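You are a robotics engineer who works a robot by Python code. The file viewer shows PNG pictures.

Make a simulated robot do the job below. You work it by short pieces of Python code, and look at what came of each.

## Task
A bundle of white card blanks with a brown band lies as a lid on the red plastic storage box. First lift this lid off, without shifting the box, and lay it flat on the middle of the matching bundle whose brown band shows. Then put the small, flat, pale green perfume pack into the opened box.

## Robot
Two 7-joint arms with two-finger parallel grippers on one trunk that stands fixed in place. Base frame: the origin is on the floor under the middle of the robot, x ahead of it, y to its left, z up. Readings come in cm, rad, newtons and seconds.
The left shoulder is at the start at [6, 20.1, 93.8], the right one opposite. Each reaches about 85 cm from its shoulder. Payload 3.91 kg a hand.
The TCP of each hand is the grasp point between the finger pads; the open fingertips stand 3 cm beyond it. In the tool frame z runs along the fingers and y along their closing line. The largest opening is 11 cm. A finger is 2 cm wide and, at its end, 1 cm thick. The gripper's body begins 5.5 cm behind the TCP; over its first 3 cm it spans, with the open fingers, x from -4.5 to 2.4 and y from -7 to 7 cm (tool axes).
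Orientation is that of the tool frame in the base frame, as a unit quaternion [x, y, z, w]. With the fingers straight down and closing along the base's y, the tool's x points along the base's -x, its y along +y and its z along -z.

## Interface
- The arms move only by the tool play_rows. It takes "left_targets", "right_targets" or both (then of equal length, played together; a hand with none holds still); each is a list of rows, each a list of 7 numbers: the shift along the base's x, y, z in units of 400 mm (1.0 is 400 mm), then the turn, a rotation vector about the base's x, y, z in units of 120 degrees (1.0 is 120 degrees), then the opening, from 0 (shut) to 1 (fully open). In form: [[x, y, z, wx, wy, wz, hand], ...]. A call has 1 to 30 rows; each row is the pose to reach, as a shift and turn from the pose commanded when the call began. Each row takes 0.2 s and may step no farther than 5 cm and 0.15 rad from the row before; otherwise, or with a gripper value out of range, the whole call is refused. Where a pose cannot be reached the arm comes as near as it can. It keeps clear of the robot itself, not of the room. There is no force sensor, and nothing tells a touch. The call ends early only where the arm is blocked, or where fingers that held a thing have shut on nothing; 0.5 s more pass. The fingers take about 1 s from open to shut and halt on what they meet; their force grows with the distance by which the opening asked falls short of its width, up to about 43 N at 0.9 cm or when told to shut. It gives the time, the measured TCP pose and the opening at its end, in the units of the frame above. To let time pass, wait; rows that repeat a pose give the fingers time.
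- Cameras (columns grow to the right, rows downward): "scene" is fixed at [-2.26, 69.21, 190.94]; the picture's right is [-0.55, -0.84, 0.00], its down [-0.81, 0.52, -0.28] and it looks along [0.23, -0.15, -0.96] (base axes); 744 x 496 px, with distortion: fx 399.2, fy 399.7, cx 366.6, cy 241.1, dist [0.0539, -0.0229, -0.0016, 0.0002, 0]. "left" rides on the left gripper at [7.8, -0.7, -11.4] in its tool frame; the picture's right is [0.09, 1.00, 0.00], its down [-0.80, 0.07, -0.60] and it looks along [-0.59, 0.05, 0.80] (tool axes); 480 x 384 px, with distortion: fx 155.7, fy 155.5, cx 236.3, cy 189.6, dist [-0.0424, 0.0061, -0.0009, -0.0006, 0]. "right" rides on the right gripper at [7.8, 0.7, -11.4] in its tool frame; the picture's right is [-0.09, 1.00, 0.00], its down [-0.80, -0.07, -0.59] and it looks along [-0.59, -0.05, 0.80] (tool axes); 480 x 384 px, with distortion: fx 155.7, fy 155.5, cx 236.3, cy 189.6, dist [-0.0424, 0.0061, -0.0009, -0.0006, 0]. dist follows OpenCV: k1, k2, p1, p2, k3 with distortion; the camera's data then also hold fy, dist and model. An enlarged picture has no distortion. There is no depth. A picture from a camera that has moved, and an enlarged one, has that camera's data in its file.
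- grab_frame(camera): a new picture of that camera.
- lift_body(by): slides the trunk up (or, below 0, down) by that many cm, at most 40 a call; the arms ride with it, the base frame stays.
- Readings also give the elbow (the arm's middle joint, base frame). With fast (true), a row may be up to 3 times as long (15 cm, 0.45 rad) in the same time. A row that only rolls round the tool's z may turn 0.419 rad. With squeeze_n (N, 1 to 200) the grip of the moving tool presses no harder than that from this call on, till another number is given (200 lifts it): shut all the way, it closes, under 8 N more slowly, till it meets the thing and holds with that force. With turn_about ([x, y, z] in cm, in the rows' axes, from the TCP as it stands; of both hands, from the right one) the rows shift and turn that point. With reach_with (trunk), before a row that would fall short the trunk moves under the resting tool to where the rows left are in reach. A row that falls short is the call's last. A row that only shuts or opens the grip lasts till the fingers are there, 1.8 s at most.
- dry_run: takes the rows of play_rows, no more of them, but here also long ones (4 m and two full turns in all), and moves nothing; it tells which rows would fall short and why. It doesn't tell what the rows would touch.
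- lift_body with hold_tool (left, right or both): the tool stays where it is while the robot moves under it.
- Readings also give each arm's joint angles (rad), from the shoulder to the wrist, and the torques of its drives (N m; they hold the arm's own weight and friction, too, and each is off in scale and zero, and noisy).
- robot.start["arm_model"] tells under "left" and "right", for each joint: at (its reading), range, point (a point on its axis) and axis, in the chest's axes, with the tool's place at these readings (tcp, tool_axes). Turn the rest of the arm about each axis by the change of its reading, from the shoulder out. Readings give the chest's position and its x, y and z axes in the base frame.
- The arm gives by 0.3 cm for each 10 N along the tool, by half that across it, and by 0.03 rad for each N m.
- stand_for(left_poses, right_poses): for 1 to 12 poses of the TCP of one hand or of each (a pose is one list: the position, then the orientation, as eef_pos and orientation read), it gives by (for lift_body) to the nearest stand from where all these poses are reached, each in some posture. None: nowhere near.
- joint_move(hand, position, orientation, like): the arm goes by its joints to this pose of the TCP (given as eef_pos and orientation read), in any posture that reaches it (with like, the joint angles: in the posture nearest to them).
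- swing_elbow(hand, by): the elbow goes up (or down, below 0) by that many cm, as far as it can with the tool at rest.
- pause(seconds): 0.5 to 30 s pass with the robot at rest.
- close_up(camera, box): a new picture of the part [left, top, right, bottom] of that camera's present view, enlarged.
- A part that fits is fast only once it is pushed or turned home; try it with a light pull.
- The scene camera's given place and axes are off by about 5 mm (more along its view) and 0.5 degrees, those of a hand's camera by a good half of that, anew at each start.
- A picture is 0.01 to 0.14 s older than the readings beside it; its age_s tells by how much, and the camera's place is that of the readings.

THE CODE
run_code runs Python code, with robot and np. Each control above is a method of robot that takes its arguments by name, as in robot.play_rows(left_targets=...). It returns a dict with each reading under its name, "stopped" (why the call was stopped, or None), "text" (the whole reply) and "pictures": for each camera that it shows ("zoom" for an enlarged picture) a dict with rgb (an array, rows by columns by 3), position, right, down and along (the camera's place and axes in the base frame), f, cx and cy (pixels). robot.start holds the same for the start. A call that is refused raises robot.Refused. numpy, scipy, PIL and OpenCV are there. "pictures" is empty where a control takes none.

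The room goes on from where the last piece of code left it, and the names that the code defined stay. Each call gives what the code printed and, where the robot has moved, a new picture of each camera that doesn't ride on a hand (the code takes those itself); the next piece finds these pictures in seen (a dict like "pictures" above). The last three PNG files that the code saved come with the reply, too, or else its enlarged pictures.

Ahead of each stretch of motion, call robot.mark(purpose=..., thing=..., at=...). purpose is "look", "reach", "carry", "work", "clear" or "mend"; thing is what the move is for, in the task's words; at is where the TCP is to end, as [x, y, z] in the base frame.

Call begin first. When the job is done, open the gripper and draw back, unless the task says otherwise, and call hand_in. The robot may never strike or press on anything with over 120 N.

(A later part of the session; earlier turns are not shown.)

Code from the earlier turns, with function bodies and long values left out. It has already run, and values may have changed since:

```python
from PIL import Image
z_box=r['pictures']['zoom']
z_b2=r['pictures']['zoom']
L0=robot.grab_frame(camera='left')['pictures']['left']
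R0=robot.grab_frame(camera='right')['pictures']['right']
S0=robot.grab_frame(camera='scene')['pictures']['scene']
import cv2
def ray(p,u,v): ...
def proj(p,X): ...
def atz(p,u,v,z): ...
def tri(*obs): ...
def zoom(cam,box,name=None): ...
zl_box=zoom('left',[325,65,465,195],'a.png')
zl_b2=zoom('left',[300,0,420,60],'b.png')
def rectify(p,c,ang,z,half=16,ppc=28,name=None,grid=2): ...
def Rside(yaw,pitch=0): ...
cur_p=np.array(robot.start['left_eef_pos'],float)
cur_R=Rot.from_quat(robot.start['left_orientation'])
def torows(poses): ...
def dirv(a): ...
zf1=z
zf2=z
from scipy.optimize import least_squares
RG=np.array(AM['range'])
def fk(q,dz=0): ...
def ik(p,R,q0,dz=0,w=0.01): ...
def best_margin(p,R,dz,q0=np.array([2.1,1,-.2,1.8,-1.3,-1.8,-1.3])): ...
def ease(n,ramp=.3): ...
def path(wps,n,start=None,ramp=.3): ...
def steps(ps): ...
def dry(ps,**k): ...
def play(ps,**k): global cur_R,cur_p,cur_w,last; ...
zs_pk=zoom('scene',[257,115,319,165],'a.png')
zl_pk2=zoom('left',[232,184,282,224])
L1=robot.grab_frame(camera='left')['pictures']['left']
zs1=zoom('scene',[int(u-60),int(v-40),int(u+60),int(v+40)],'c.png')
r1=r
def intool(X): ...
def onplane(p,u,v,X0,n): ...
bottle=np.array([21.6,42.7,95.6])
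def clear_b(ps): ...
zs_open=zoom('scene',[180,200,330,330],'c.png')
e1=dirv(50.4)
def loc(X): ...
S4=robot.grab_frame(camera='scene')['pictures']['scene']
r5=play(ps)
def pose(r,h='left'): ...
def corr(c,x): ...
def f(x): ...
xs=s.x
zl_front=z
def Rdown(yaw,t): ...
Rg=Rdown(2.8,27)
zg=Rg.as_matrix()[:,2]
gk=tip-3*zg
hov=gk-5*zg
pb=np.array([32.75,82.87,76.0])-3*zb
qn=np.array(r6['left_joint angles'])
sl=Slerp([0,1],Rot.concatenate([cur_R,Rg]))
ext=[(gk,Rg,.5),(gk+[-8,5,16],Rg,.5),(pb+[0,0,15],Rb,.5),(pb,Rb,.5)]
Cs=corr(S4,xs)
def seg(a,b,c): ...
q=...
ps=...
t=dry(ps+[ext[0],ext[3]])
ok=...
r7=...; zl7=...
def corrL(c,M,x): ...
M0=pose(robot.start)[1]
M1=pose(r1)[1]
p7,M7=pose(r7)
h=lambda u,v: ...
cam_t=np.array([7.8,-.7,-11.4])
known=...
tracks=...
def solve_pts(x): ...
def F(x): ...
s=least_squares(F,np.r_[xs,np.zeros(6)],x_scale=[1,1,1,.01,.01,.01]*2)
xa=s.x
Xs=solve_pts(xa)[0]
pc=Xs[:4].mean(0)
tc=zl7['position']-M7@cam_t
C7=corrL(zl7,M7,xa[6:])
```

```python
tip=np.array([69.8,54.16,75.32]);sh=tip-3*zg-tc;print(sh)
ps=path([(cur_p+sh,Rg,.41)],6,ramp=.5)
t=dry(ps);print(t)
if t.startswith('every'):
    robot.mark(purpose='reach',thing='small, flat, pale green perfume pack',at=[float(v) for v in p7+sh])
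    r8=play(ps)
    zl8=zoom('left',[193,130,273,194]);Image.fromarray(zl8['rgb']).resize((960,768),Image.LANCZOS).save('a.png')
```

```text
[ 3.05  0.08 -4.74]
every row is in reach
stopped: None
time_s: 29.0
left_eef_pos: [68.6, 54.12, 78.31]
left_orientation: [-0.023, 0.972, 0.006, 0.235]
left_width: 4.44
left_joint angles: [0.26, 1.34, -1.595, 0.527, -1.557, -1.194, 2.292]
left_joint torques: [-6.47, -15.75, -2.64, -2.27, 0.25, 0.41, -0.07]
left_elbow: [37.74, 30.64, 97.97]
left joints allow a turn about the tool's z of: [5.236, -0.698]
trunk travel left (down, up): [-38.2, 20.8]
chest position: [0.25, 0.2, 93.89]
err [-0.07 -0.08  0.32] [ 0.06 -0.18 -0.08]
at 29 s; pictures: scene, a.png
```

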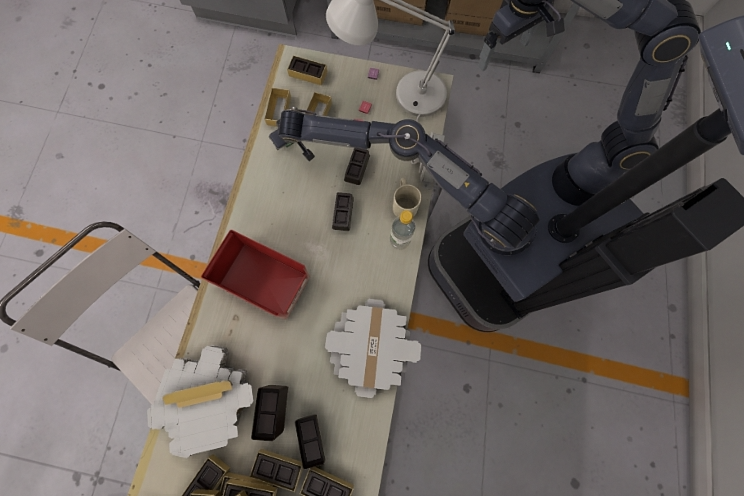

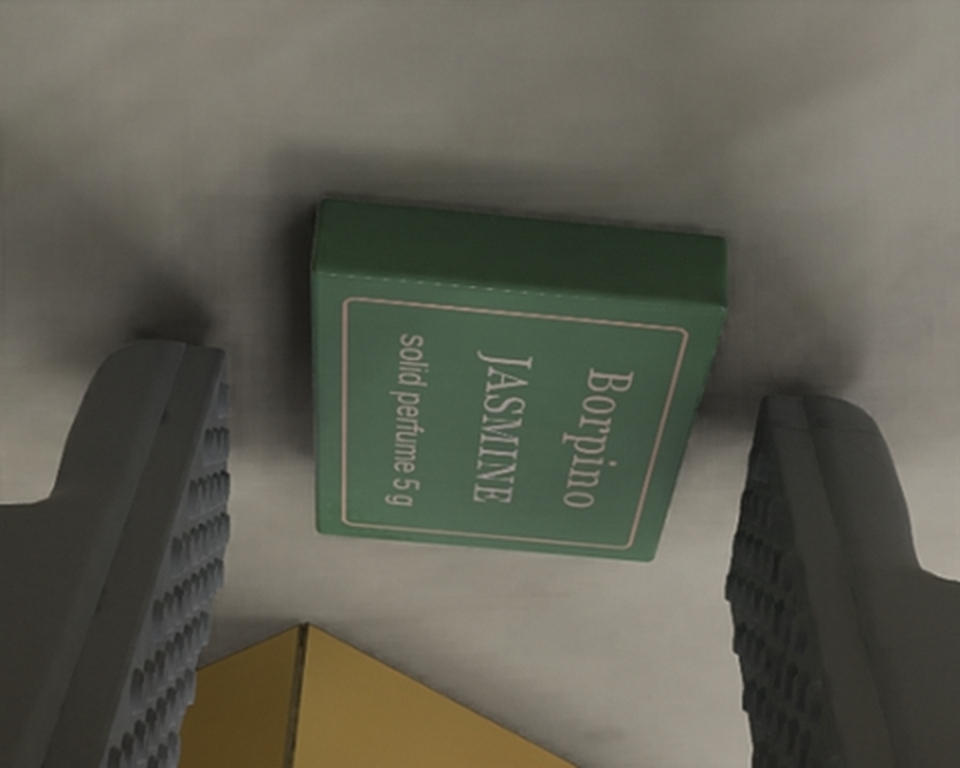

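```python
p8,M8=pose(r8);C8=corrL(zl8,M8,xa[6:]);tc8=zl8['position']-M8@cam_t
print('tcp',tc8,'lowest corner',tc8+M8@[1,0,3])
for z in (75.3,75.5,75.7,75.9):
    Q=np.array([atz(C8,*h(*uv),z) for uv in((316,533),(311,269),(728,307),(654,562))])
    print(z,Q.mean(0),[round(np.linalg.norm(Q[(i+1)%4]-Q[i]),3) for i in range(4)])
    B=[onplane(C8,*h(*uv),Q[1],dirv(2.8)) for uv in((319,198),(726,238))];print('   bottom',B)
Ck=corr(zs_pk,xa[:6]);Q=np.array([atz(Ck,*uv,75.6) for uv in((373,181),(436,264),(354,315),(292,231))]);print([round(np.linalg.norm(Q[(i+1)%4]-Q[i]),3) for i in range(4)])
for a,b in zip(((387,393),(387,240),(594,259),(563,408),(391,208),(593,227),(380,456)),((316,533),(311,269),(728,307),(654,562),(319,198),(726,238),(305,622))):
    print(tri((C7,*h(*a)),(C8,*h(*b))))
```

```text
tcp [68.47 54.21 78.25] lowest corner [68.95 54.24 75.13]
75.3 [69.59 54.33 75.3 ] [np.float64(3.906), np.float64(3.302), np.float64(3.923), np.float64(3.315)]
   bottom [array([67.69, 52.6 , 74.58]), array([67.53, 55.89, 74.63])]
75.5 [69.3 54.3 75.5] [np.float64(3.824), np.float64(3.233), np.float64(3.84), np.float64(3.245)]
   bottom [array([67.45, 52.62, 74.79]), array([67.29, 55.83, 74.85])]
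75.7 [69.02 54.28 75.7 ] [np.float64(3.742), np.float64(3.163), np.float64(3.758), np.float64(3.176)]
   bottom [array([67.21, 52.63, 75.01]), array([67.05, 55.78, 75.06])]
75.9 [68.74 54.26 75.9 ] [np.float64(3.66), np.float64(3.094), np.float64(3.676), np.float64(3.106)]
   bottom [array([66.96, 52.64, 75.22]), array([66.81, 55.72, 75.28])]
[np.float64(3.765), np.float64(3.155), np.float64(3.762), np.float64(3.129)]
(array([70.87, 52.67, 75.74]), [0.09, 0.09])
(array([67.27, 52.53, 75.63]), [0.1, 0.1])
(array([66.12, 55.5 , 76.55]), [0.07, 0.07])
(array([70.17, 55.73, 76.15]), [0.08, 0.08])
(array([67.56, 52.52, 74.67]), [0.09, 0.09])
(array([66.  , 55.46, 76.05]), [0.08, 0.08])
(array([73.89, 52.57, 75.02]), [0.08, 0.08])
at 29 s; pictures: none, as the robot has not moved
```

```python
r=play([(cur_p+[0,0.05,-0.03],cur_R,0.0)],squeeze_n=15)
gk_cmd=cur_p.copy();r9=r
zl9=zoom('left',[193,130,273,194])
if 2.6<r['left_width']<3.5:
    robot.mark(purpose='carry',thing='small, flat, pale green perfume pack',at=[float(v) for v in pb])
    r10=play(path([(cur_p+[-2,1,5],cur_R,0.0)],4,ramp=.45))
zl10=zoom('left',[193,130,273,194]);Image.fromarray(np.hstack([zl9['rgb'],zl10['rgb']])).resize((1440,576),Image.LANCZOS).save('a.png')
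Co=corr(zs_open,xa[:6])
_=rectify(Co,[32.6,82.8],31,87.5,name='b.png')
```

```text
stopped: None
time_s: 31.1
left_eef_pos: [68.63, 54.15, 78.28]
left_orientation: [-0.023, 0.972, 0.007, 0.235]
left_width: 3.09
left_joint angles: [0.26, 1.34, -1.593, 0.531, -1.557, -1.192, 2.288]
left_joint torques: [-5.63, -15.06, -2.73, -2.15, 0.15, 0.31, -0.02]
left_elbow: [37.76, 30.96, 98.33]
left joints allow a turn about the tool's z of: [5.236, -0.698]
trunk travel left (down, up): [-38.2, 20.8]
chest position: [0.24, 0.19, 93.89]
err [-0.04 -0.1   0.32] [ 0.17 -0.18 -0.05]
stopped: None
time_s: 32.3
left_eef_pos: [66.56, 55.17, 83.11]
left_orientation: [-0.023, 0.972, 0.006, 0.235]
left_width: 3.09
left_joint angles: [0.222, 1.255, -1.611, 0.602, -1.585, -1.271, 2.248]
left_joint torques: [-5.37, -15.47, -3.18, -2.85, 0.25, 0.28, 0.0]
left_elbow: [37.16, 30.43, 101.39]
left joints allow a turn about the tool's z of: [5.236, -0.698]
trunk travel left (down, up): [-38.2, 20.8]
chest position: [0.24, 0.2, 93.89]
err [-0.11 -0.08  0.15] [ 0.06 -0.18 -0.08]
at 32 s; pictures: scene, a.png, b.png
```

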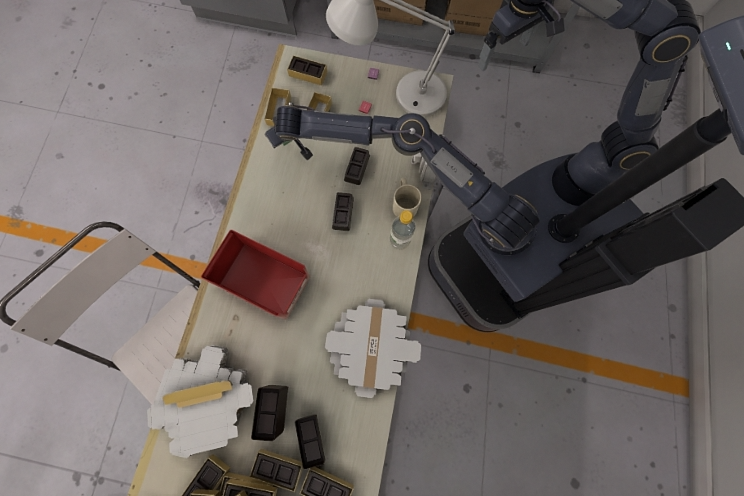

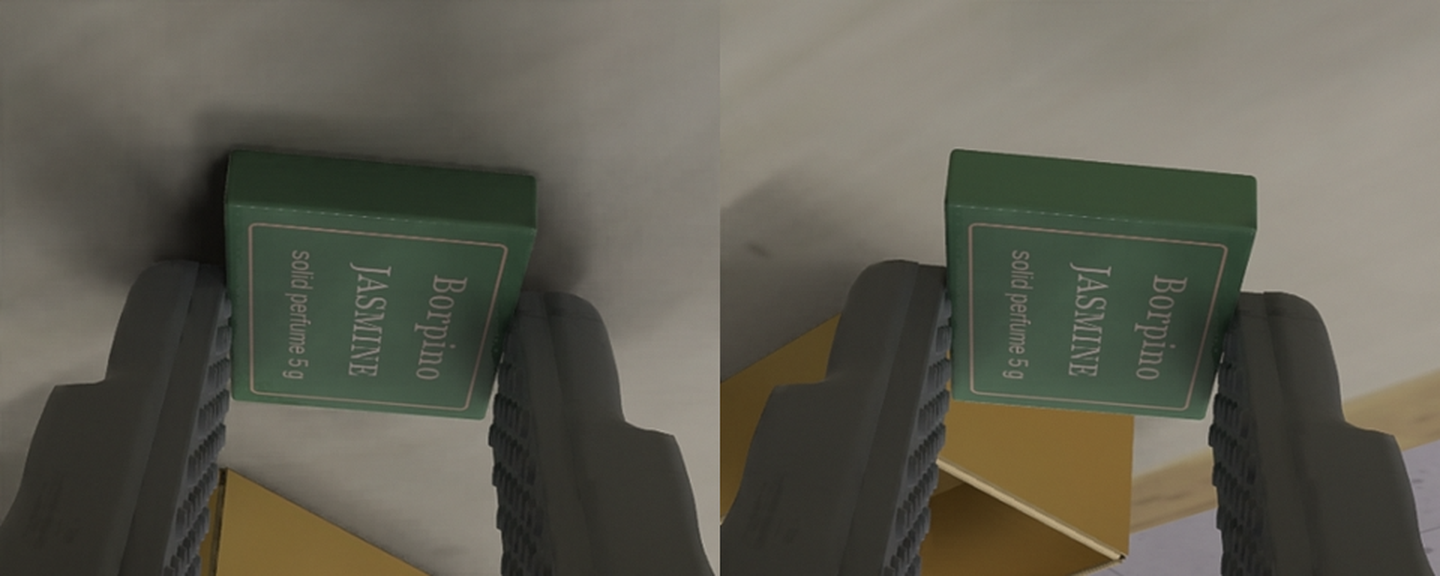

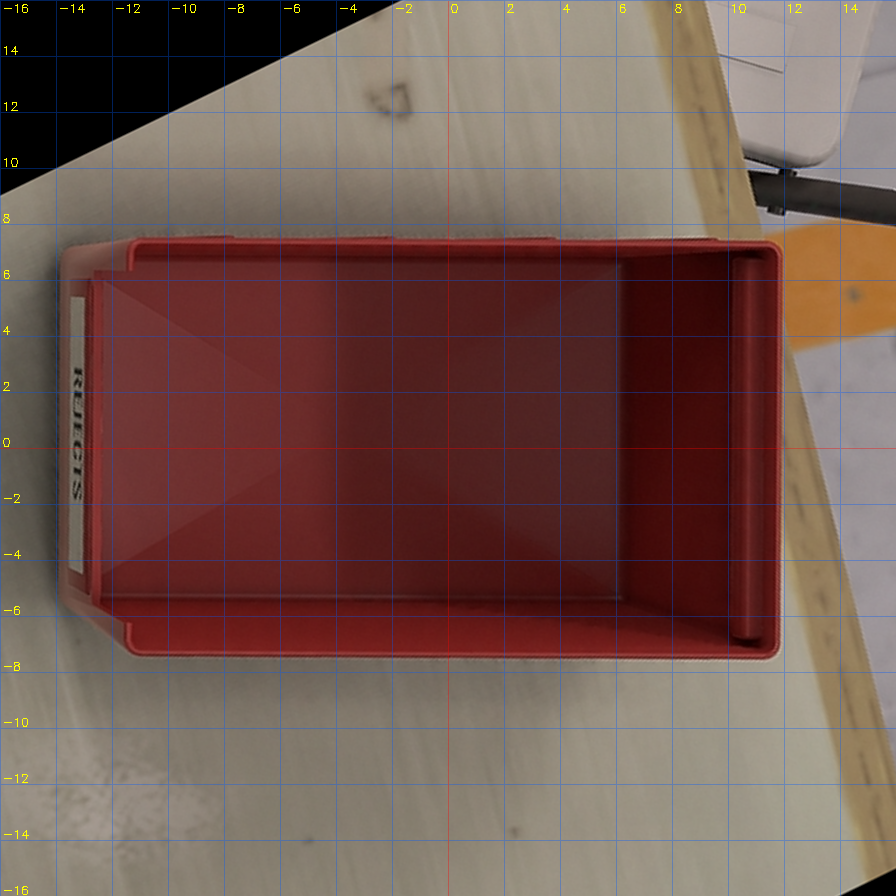

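```python
M5=pose(r5)[1];Cf=corrL(zl_front,M5,xa[6:])
bc=np.array([32.6,82.8,0]);eb=dirv(30.7);Rb=Rdown(30.7,27)
print('front wall top',onplane(Cf,*h(410,200),bc-11.2*eb,eb),'rim',onplane(Cf,*h(625,135),bc-11.3*eb,eb))
pb=bc+1.0*eb+[0,0,78.4]
bottle=np.array([21.4,42.6,95.8])
qn=np.array(r10['left_joint angles'])
for dz in (0,11,14,17):
    st=(cur_p+[0,0,dz],cur_R,0)
    ps=path([((46,73,95.5),Rdown(22,27),0),(pb+[0,0,15.5]+.5*dirv(-45),Rb,0),(pb+[0,0,9],Rb,0),(pb,Rb,0)],24,start=st)
    q=qn.copy();m=[]
    for p,R,_ in ps:
        q,e=ik(p,R,q,dz);J=fk(q,dz)[2];m.append(min(seg(J[1],J[3],bottle),seg(J[3],J[5],bottle)))
    print(dz,round(min(m),1),q,round(e,3),J[3])
```

```text
front wall top [20.61 81.05 81.96] rim [19.45 82.82 87.54]
0 3.5 [ 0.91  1.08 -1.27  0.64 -1.69 -1.21  2.04] 0.0 [ 24.32  47.63 100.62]
11 10.1 [ 0.98  1.23 -1.11  0.6  -1.7  -1.03  1.98] 0.0 [ 23.64  48.89 106.15]
14 11.7 [ 1.02  1.28 -1.08  0.55 -1.71 -0.99  1.98] 0.0 [ 23.03  49.29 107.2 ]
17 13.0 [ 1.06  1.34 -1.04  0.47 -1.73 -0.95  2.  ] 0.0 [ 22.11  49.69 108.04]
at 32 s; pictures: none, as the robot has not moved
```

```python
def ik_elb(p,R,q0,dz,ez):
    Rm=R.as_matrix()
    def f_(q):
        a,b,J=fk(q,dz);return np.r_[10*(a-p),200*cv2.Rodrigues(b@Rm.T)[0].ravel(),.3*(J[3][2]-ez),.01*(q-q0)]
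    return least_squares(f_,q0,bounds=(RG[:,0],RG[:,1])).x
for dz in (0,8,12,15):
  for up in (0,3,4.5,6):
    q=qn.copy();e0=fk(q,dz)[2][3][2]
    for u in np.linspace(0,up,8): q=ik_elb(cur_p+[0,0,dz],cur_R,q,dz,e0+u)
    qs=q.copy();es=fk(q,dz)[2][3]
    st=(cur_p+[0,0,dz],cur_R,0)
    ps=path([((46,73,95.5),Rdown(22,27),0),(pb+[0,0,15.5]+.5*dirv(-45),Rb,0),(pb+[0,0,9],Rb,0),(pb,Rb,0)],20,start=st)
    m=[]
    for p,R,_ in ps:
        q,e=ik(p,R,q,dz);J=fk(q,dz)[2];m.append(min(seg(J[1],J[3],bottle),seg(J[3],J[5],bottle)))
    print(dz,up,qs,es,'->',round(min(m),1),q,round(e,3),J[3])
za=zoom('scene',[375,90,555,260],'a.png');print(za['f'])
```

```text
0 0 [ 0.25  1.25 -1.57  0.56 -1.62 -1.26  2.27] [ 37.1   31.08 100.99] -> 3.7 [ 0.91  1.07 -1.24  0.64 -1.72 -1.2   2.04] 0.0 [ 24.18  47.66 100.84]
0 3 [ 0.27  1.14 -1.17  0.56 -2.03 -1.15  2.3 ] [ 35.64  32.58 104.01] -> 5.3 [ 0.94  1.01 -1.03  0.64 -1.92 -1.13  2.06] 0.0 [ 22.88  48.01 102.49]
0 4.5 [ 0.31  1.08 -0.86  0.56 -2.34 -1.08  2.36] [ 34.28  34.26 105.54] -> 6.3 [ 0.97  0.98 -0.88  0.64 -2.06 -1.09  2.08] 0.0 [ 21.86  48.3  103.4 ]
0 6 [ 0.43  1.01 -0.34  0.56 -2.86 -1.01  2.49] [ 31.89  37.59 106.53] -> 8.5 [ 1.06  0.92 -0.52  0.64 -2.41 -1.01  2.15] 0.0 [ 19.04  49.16 104.94]
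8 0 [ 0.25  1.25 -1.57  0.56 -1.62 -1.26  2.27] [ 37.1   31.08 108.99] -> 8.6 [ 0.96  1.18 -1.13  0.63 -1.72 -1.07  1.99] 0.0 [ 23.95  48.53 105.03]
8 3 [ 0.27  1.14 -1.17  0.56 -2.03 -1.15  2.3 ] [ 35.64  32.58 112.01] -> 10.1 [ 1.    1.12 -0.9   0.63 -1.95 -1.    2.01] 0.0 [ 22.48  49.17 106.71]
8 4.5 [ 0.31  1.08 -0.86  0.56 -2.34 -1.08  2.36] [ 34.28  34.26 113.54] -> 11.2 [ 1.04  1.08 -0.71  0.63 -2.13 -0.95  2.04] 0.0 [ 21.12  49.71 107.73]
8 6 [ 0.43  1.01 -0.34  0.56 -2.86 -1.01  2.49] [ 31.89  37.59 114.53] -> 13.2 [ 1.16  1.03 -0.28  0.63 -2.57 -0.86  2.15] 0.0 [ 17.65  50.97 108.98]
12 0 [ 0.25  1.25 -1.57  0.56 -1.62 -1.26  2.27] [ 37.1   31.08 112.99] -> 10.8 [ 1.    1.24 -1.08  0.58 -1.72 -1.01  1.98] 0.0 [ 23.36  49.08 106.68]
12 3 [ 0.27  1.14 -1.17  0.56 -2.03 -1.15  2.3 ] [ 35.64  32.58 116.01] -> 12.2 [ 1.04  1.19 -0.84  0.58 -1.96 -0.94  2.  ] 0.0 [ 21.98  49.77 108.19]
12 4.5 [ 0.31  1.08 -0.86  0.56 -2.34 -1.08  2.36] [ 34.28  34.26 117.54] -> 13.2 [ 1.07  1.16 -0.66  0.58 -2.15 -0.9   2.03] 0.0 [ 20.71  50.33 109.1 ]
12 6 [ 0.43  1.01 -0.34  0.56 -2.86 -1.01  2.49] [ 31.89  37.59 118.53] -> 15.0 [ 1.19  1.11 -0.21  0.58 -2.61 -0.81  2.15] 0.0 [ 17.31  51.63 110.16]
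15 0 [ 0.25  1.25 -1.57  0.56 -1.62 -1.26  2.27] [ 37.1   31.08 115.99] -> 12.2 [ 1.03  1.3  -1.04  0.53 -1.73 -0.97  1.99] 0.0 [ 22.67  49.48 107.64]
15 3 [ 0.27  1.14 -1.17  0.56 -2.03 -1.15  2.3 ] [ 35.64  32.58 119.01] -> 13.5 [ 1.07  1.25 -0.81  0.53 -1.97 -0.91  2.01] 0.0 [ 21.43  50.16 108.97]
15 4.5 [ 0.31  1.08 -0.86  0.56 -2.34 -1.08  2.36] [ 34.28  34.26 120.54] -> 14.4 [ 1.1   1.22 -0.63  0.53 -2.15 -0.87  2.04] 0.0 [ 20.32  50.69 109.74]
15 6 [ 0.43  1.01 -0.34  0.56 -2.86 -1.01  2.49] [ 31.89  37.59 121.53] -> 16.1 [ 1.21  1.18 -0.18  0.53 -2.64 -0.79  2.15] 0.0 [ 17.09  51.96 110.68]
1185.1
at 32 s; pictures: a.png
```

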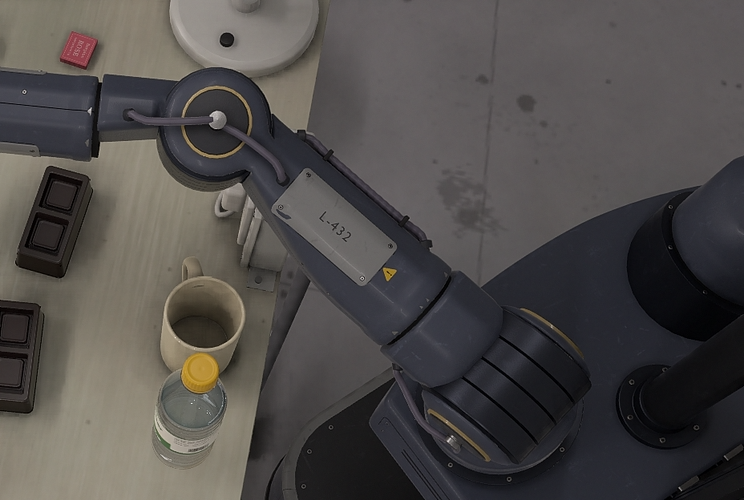

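```python
robot.mark(purpose='carry',thing='small, flat, pale green perfume pack',at=[float(v) for v in pb])
r11=robot.lift_body(by=14);print(r11['stopped'],r11['left_eef_pos'],r11['left_width'],r11['chest position'],r11['left_elbow'],r11['right_eef_pos'])
cur_p=cur_p+[0,0,14];print(np.array(r11['left_eef_pos'])-cur_p)
ps=path([((48,72,96.5),Rdown(20,27),0),(pb+[0,0,15.5]+.8*dirv(-45),Rdown(30.2,27),0),(pb+[0,0,9],Rb,0)],17,ramp=.3)
t=dry(ps+[(pb-[0,0,.5],Rb,0)]);print(steps(ps),t)
for p,R,_ in ps[-8:]: print(round((p-bc)@eb,1),round((p-bc)@dirv(120.7),1),round(p[2],1))
if t.startswith('every') and r11['stopped'] is None and np.linalg.norm(np.array(r11['left_eef_pos'])-cur_p)<.8 and r11['left_width']>2.6:
    r12=play(ps)
    L12=robot.grab_frame(camera='left')['pictures']['left'];Image.fromarray(L12['rgb']).resize((1200,960),Image.LANCZOS).save('a.png')
    zs12=zoom('scene',[180,200,330,330],'b.png')
```

```text
None [66.67, 55.27, 97.09] 3.09 [0.35, 0.15, 107.72] [37.42, 30.29, 115.03] [37.12, 6.71, 131.02]
[0.   0.02 0.13]
(np.float64(4.62), 0.047) every row is in reach
5.6 -11.5 96.2
3.8 -7.3 95.8
2.3 -3.6 95.1
1.4 -1.2 94.3
1.1 -0.5 92.9
1.0 -0.1 90.2
1.0 -0.0 88.1
1.0 0.0 87.4
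stopped: None
time_s: 38.4
left_eef_pos: [33.26, 83.2, 87.68]
left_orientation: [-0.257, 0.937, 0.064, 0.225]
left_width: 3.09
left_joint angles: [0.887, 1.218, -1.48, 0.696, -1.422, -1.216, 1.97]
left_joint torques: [-2.86, -16.03, -3.91, -1.74, 0.38, 0.31, -0.02]
left_elbow: [25.98, 47.15, 110.7]
left joints allow a turn about the tool's z of: [5.061, -0.873]
trunk travel left (down, up): [-52.2, 6.8]
chest position: [0.08, 0.25, 107.85]
err [-0.2  -0.11  0.28] [0.25 0.06 0.03]
at 38 s; pictures: scene, a.png, b.png
```

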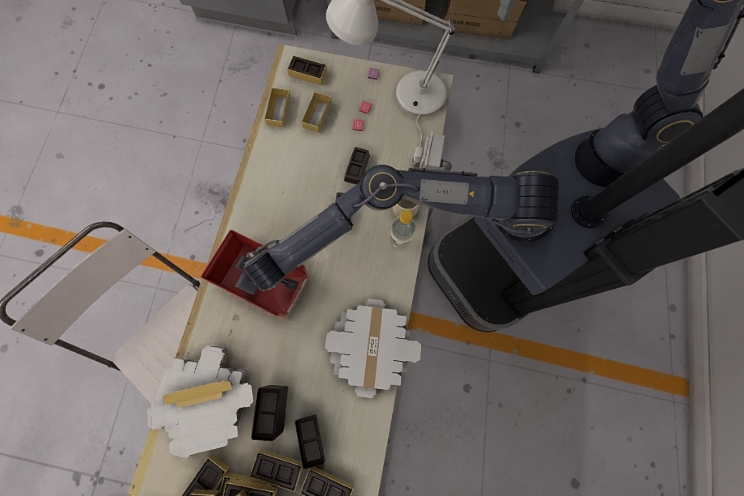

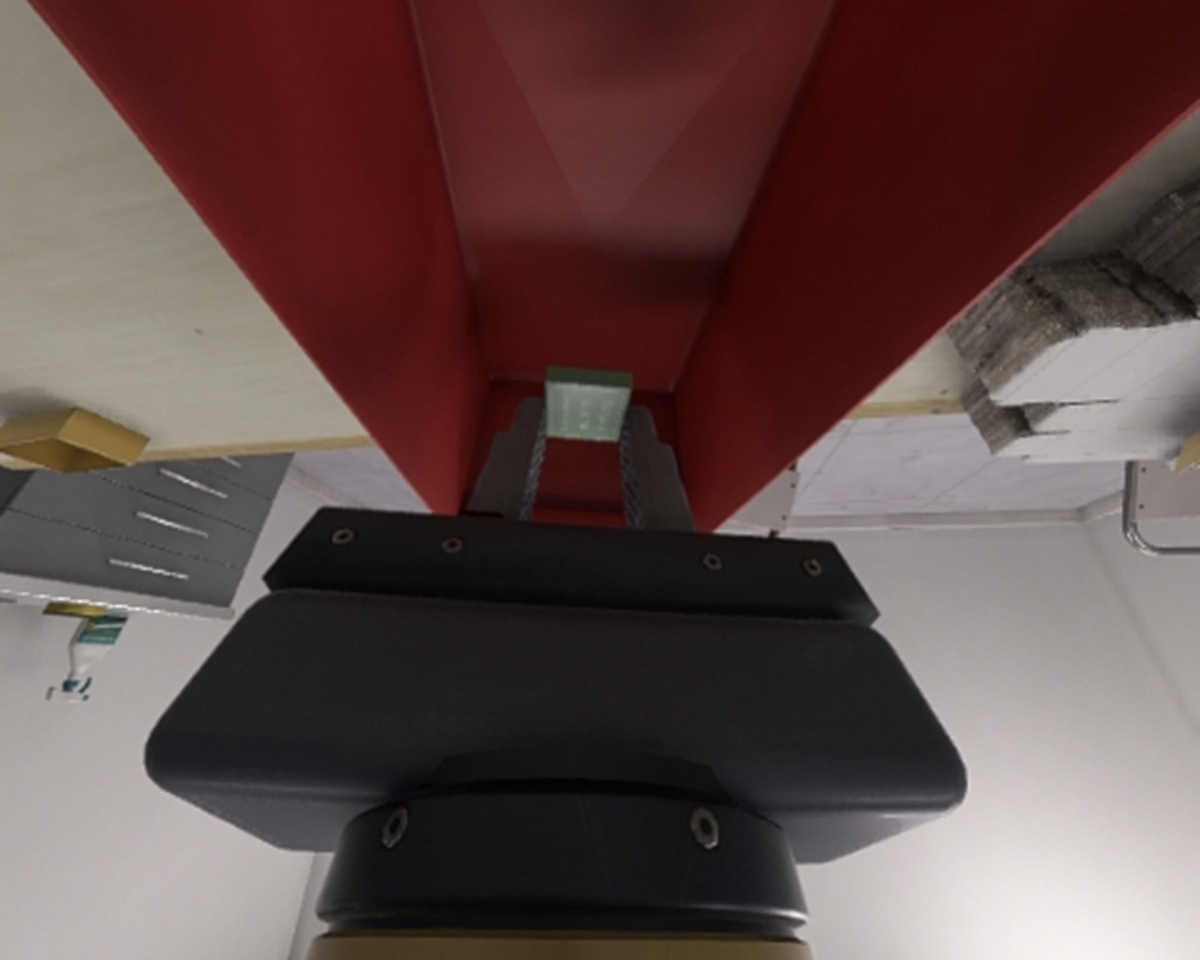

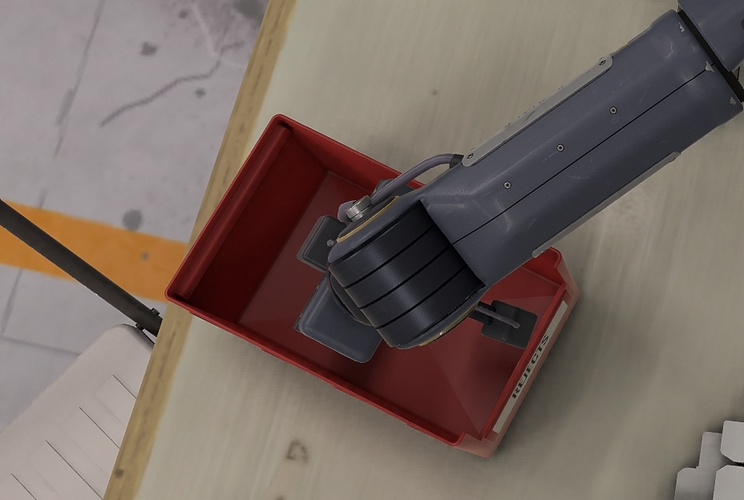

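```python
p12,M12=pose(r12);C12=corrL(L12,M12,xa[6:]);tc12=L12['position']-M12@cam_t;en=dirv(120.7)
def bl(X): return np.array([(X-bc)@eb,(X-tc12)@en,X[2]])
print('tcp',bl(tc12),(tc12-bc)@en)
for uv in ((30,0),(240,265),(430,508),(1198,103),(945,332),(715,528)): print('rim',bl(atz(C12,uv[0]/2.5-.3,uv[1]/2.5-.3,87.5)))
for uv in ((411,0),(490,378),(835,0),(672,391)): print('floor',bl(atz(C12,uv[0]/2.5-.3,uv[1]/2.5-.3,75.4)))
print('corner',tri((Co,329,171),(C12,490/2.5-.3,378/2.5-.3)))
for t in ((9.2,-.7,-10.5),(10.3,-.7,-12.2),(2.4,5.3,-10),(2.4,5.3,-5.5)): print(t,bl(tc12+M12@t+[0,0,-9.1]+1.0*eb))
q=np.array(r12['left_joint angles'])
for k in np.linspace(0,1,7):
    q,e=ik(cur_p+k*(np.array([0,0,-9.1])+1.0*eb),cur_R,q,14.1);J=fk(q,14.1)[2];print(J[3],round(seg(J[1],J[3],bottle),1),round(np.linalg.norm(J[3]-bottle),1),q)
```

```text
tcp [ 0.81  0.   87.6 ] -0.10016546387615746
rim [-9.68 -7.19 87.5 ]
rim [-6.29 -7.17 87.5 ]
rim [ 6.71 -7.14 87.5 ]
rim [-10.15   7.37  87.5 ]
rim [-6.3   7.48 87.5 ]
rim [ 6.94  7.22 87.5 ]
floor [-7.3  -6.63 75.4 ]
floor [11.3  -6.78 75.4 ]
floor [-8.53  6.83 75.4 ]
floor [11.07  6.73 75.4 ]
corner (array([45.52, 82.63, 75.65]), [0.06, 0.06])
(9.2, -0.7, -10.5) [-11.16  -0.73  83.66]
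(10.3, -0.7, -12.2) [-12.91  -0.74  84.67]
(2.4, 5.3, -10) [-4.88  5.26 86.34]
(2.4, 5.3, -5.5) [-2.83  5.28 82.33]
[ 25.45  47.65 109.93] 13.7 15.5 [ 0.91  1.22 -1.47  0.65 -1.44 -1.21  2.  ]
[ 25.07  47.93 109.64] 13.5 15.3 [ 0.93  1.23 -1.39  0.63 -1.49 -1.17  2.  ]
[ 24.76  48.18 108.93] 12.9 14.7 [ 0.94  1.25 -1.36  0.6  -1.51 -1.14  2.  ]
[ 24.37  48.46 108.18] 12.3 14.0 [ 0.96  1.27 -1.32  0.57 -1.53 -1.11  2.01]
[ 23.91  48.75 107.37] 11.7 13.3 [ 0.99  1.29 -1.28  0.54 -1.55 -1.08  2.01]
[ 23.26  49.14 106.7 ] 11.2 12.8 [ 1.01  1.3  -1.21  0.5  -1.61 -1.04  2.03]
[ 22.57  49.48 105.75] 10.6 12.2 [ 1.04  1.33 -1.16  0.45 -1.65 -1.01  2.05]
at 38 s; pictures: none, as the robot has not moved
```

```python
tgt=cur_p+[0,0,-9.1]+0.08*en
ps=path([(tgt,Rb,0)],9,ramp=.5)
t=dry(ps);print(t)
if t.startswith('every'):
    robot.mark(purpose='carry',thing='small, flat, pale green perfume pack',at=[float(v) for v in tgt])
    r13=play(ps)
    zl13=zoom('left',[173,110,293,206]);Image.fromarray(zl13['rgb']).resize((960,768),Image.LANCZOS).save('a.png')
    zs13=zoom('scene',[180,200,330,330],'b.png')
```

```text
every row is in reach
stopped: None
time_s: 40.3
left_eef_pos: [33.35, 83.16, 78.66]
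left_orientation: [-0.257, 0.937, 0.065, 0.226]
left_width: 3.09
left_joint angles: [0.958, 1.367, -1.447, 0.609, -1.339, -1.096, 1.948]
left_joint torques: [-2.68, -14.09, -2.41, -0.69, 0.02, 0.03, -0.07]
left_elbow: [25.32, 48.01, 104.99]
left joints allow a turn about the tool's z of: [5.061, -1.047]
trunk travel left (down, up): [-52.2, 6.8]
chest position: [0.06, 0.23, 107.82]
err [-0.07 -0.22  0.36] [ 0.39 -0.02  0.05]
at 40 s; pictures: scene, a.png, b.png
```

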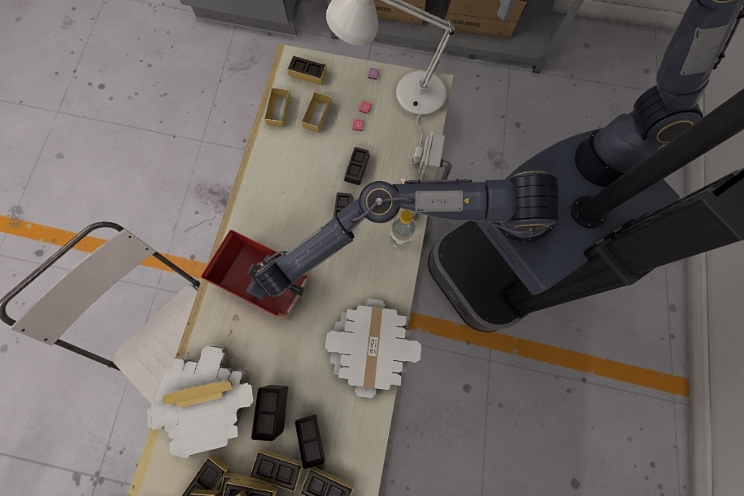

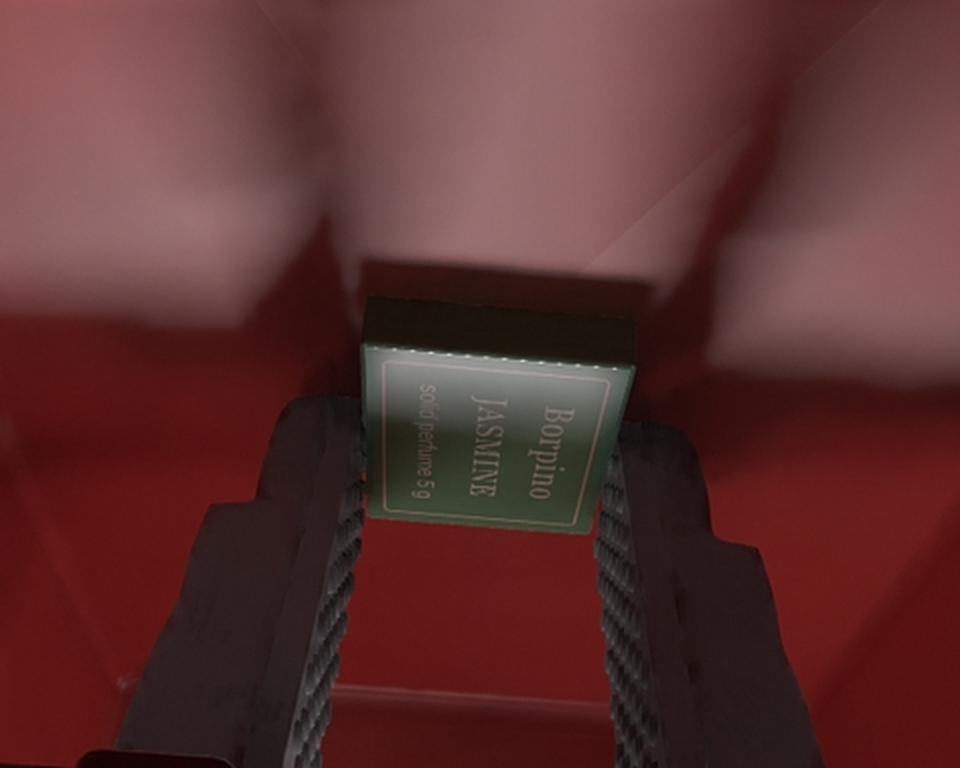

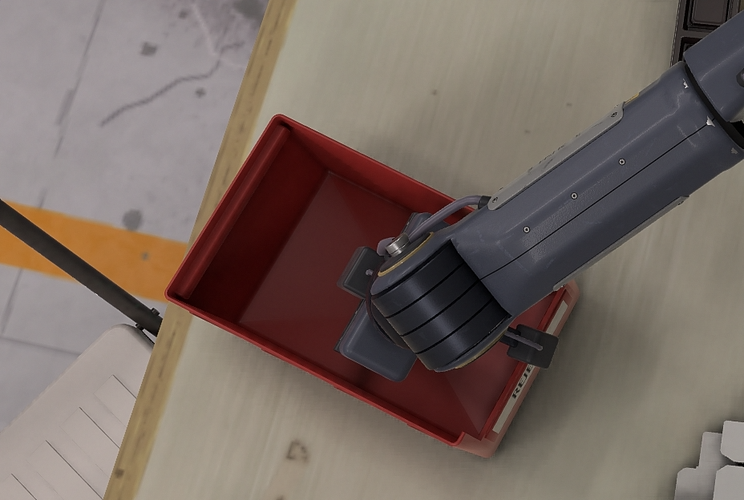

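```python
end=np.array([34,71,103.])
st=(cur_p,cur_R,.42)
ps=[st]+path([(cur_p+[0,0,8],Rb,.42),(cur_p+[0,0,15],Rb,.42),(end,Rb,1.0)],12,start=st,ramp=.35)
t=dry(ps);print(steps(ps),t)
if t.startswith('every'):
    robot.mark(purpose='clear',thing='small, flat, pale green perfume pack',at=[float(v) for v in end])
    r14=play(ps)
    za=zoom('scene',[180,200,330,330],'a.png')
    zb_=zoom('scene',[305,285,435,410],'b.png')
    Sf=robot.grab_frame(camera='scene')['pictures']['scene']
    D=np.abs(cv2.GaussianBlur(Sf['rgb'],(3,3),0).astype(int)-cv2.GaussianBlur(S0['rgb'],(3,3),0).astype(int)).max(2)
    Image.fromarray(np.clip(D*4,0,255).astype(np.uint8)).resize((1488,992)).save('c.png')
```

```text
(np.float64(3.66), 0.0) every row is in reach
stopped: None
time_s: 43.8
left_eef_pos: [33.86, 70.75, 103.19]
left_orientation: [-0.26, 0.937, 0.064, 0.224]
left_width: 10.77
left_joint angles: [0.337, 0.977, -1.778, 1.307, -1.59, -1.398, 1.85]
left_joint torques: [-2.81, -11.14, -4.93, -3.6, 0.34, 0.08, 0.06]
left_elbow: [32.47, 35.37, 122.09]
left joints allow a turn about the tool's z of: [4.887, -1.047]
trunk travel left (down, up): [-52.2, 6.8]
chest position: [0.21, 0.12, 107.82]
err [-0.14 -0.25  0.19] [0.14 0.15 0.36]
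at 44 s; pictures: scene, a.png, b.png, c.png
```

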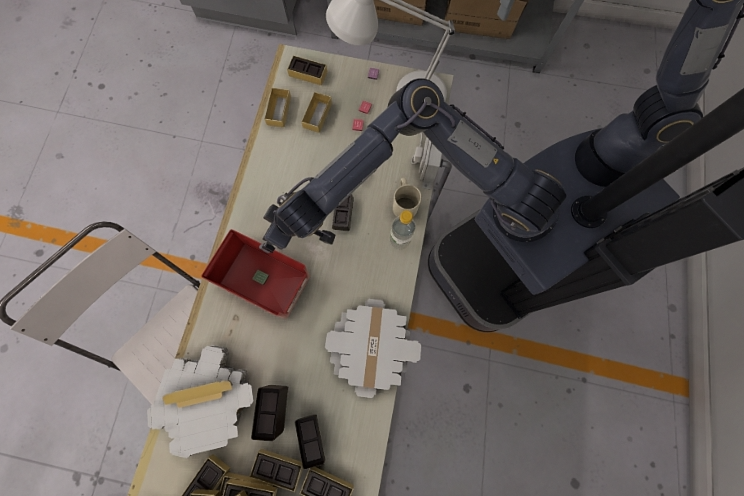

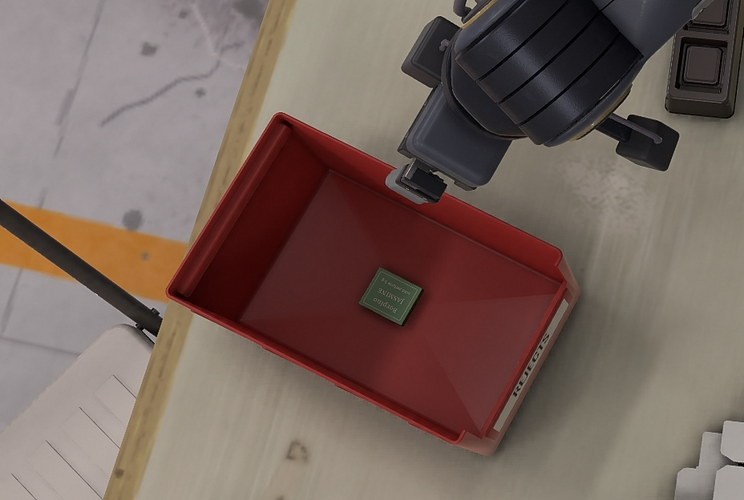

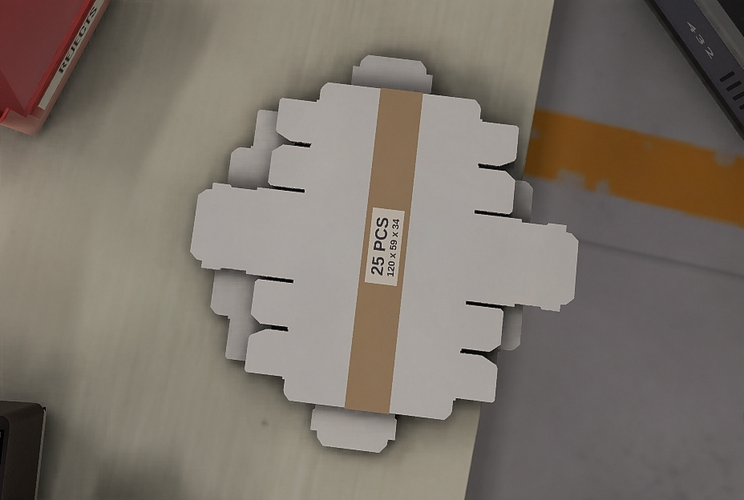

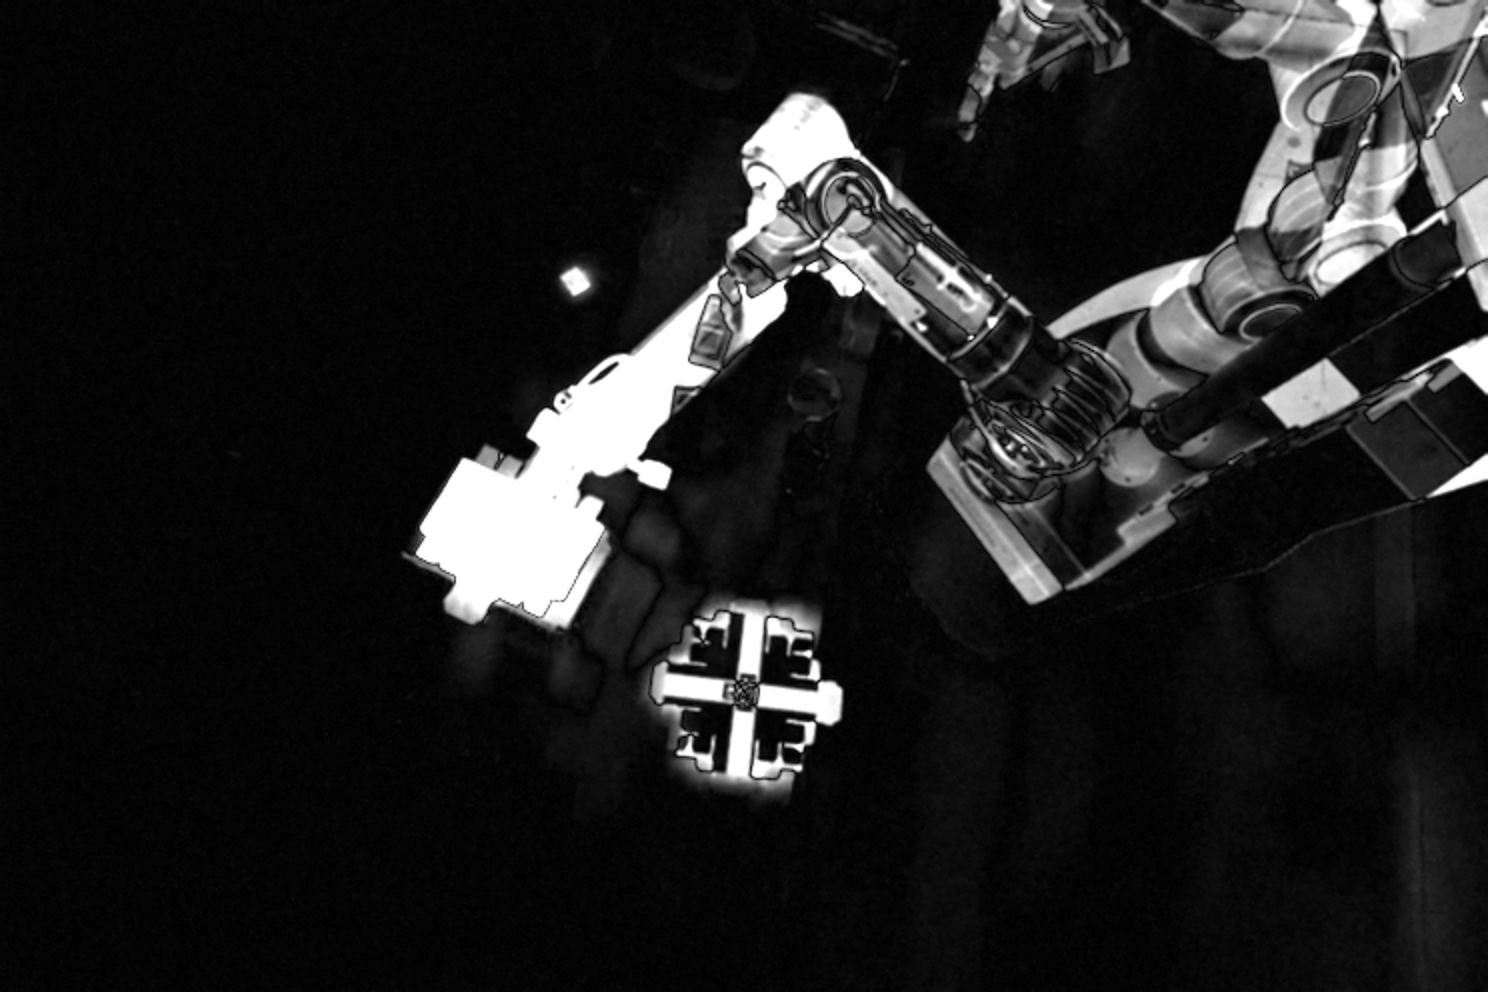

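```python
def shift(a,b,box):
    x0,y0,x1,y1=box
    g=lambda im:cv2.resize(cv2.cvtColor(im['rgb'],cv2.COLOR_RGB2GRAY),None,fx=4,fy=4,interpolation=cv2.INTER_CUBIC)
    A,B=g(a),g(b)
    m=cv2.matchTemplate(B[4*y0-32:4*y1+32,4*x0-32:4*x1+32],A[4*y0:4*y1,4*x0:4*x1],cv2.TM_CCOEFF_NORMED)
    return (np.array(cv2.minMaxLoc(m)[3])-32)/4
for n,im in (('lid off',zs_open),('hand in box',zs13),('end',za)):
    print(n,'label',shift(z_box,im,(512,335,550,398)),'corner',shift(zs_open,im,(262,105,300,135)),'table mark',shift(z_box,im,(280,436,315,468)),'px; about 13.5 px per cm')
```

```text
lid off label [0. 0.] corner [0. 0.] table mark [0. 0.] px; about 13.5 px per cm
hand in box label [0. 0.] corner [0. 0.] table mark [0. 0.] px; about 13.5 px per cm
end label [ 0.75 -1.5 ] corner [ 1.   -1.75] table mark [0. 0.] px; about 13.5 px per cm
at 44 s; pictures: none, as the robot has not moved
```

Request:
hand_in()

```text
Handed in.
```

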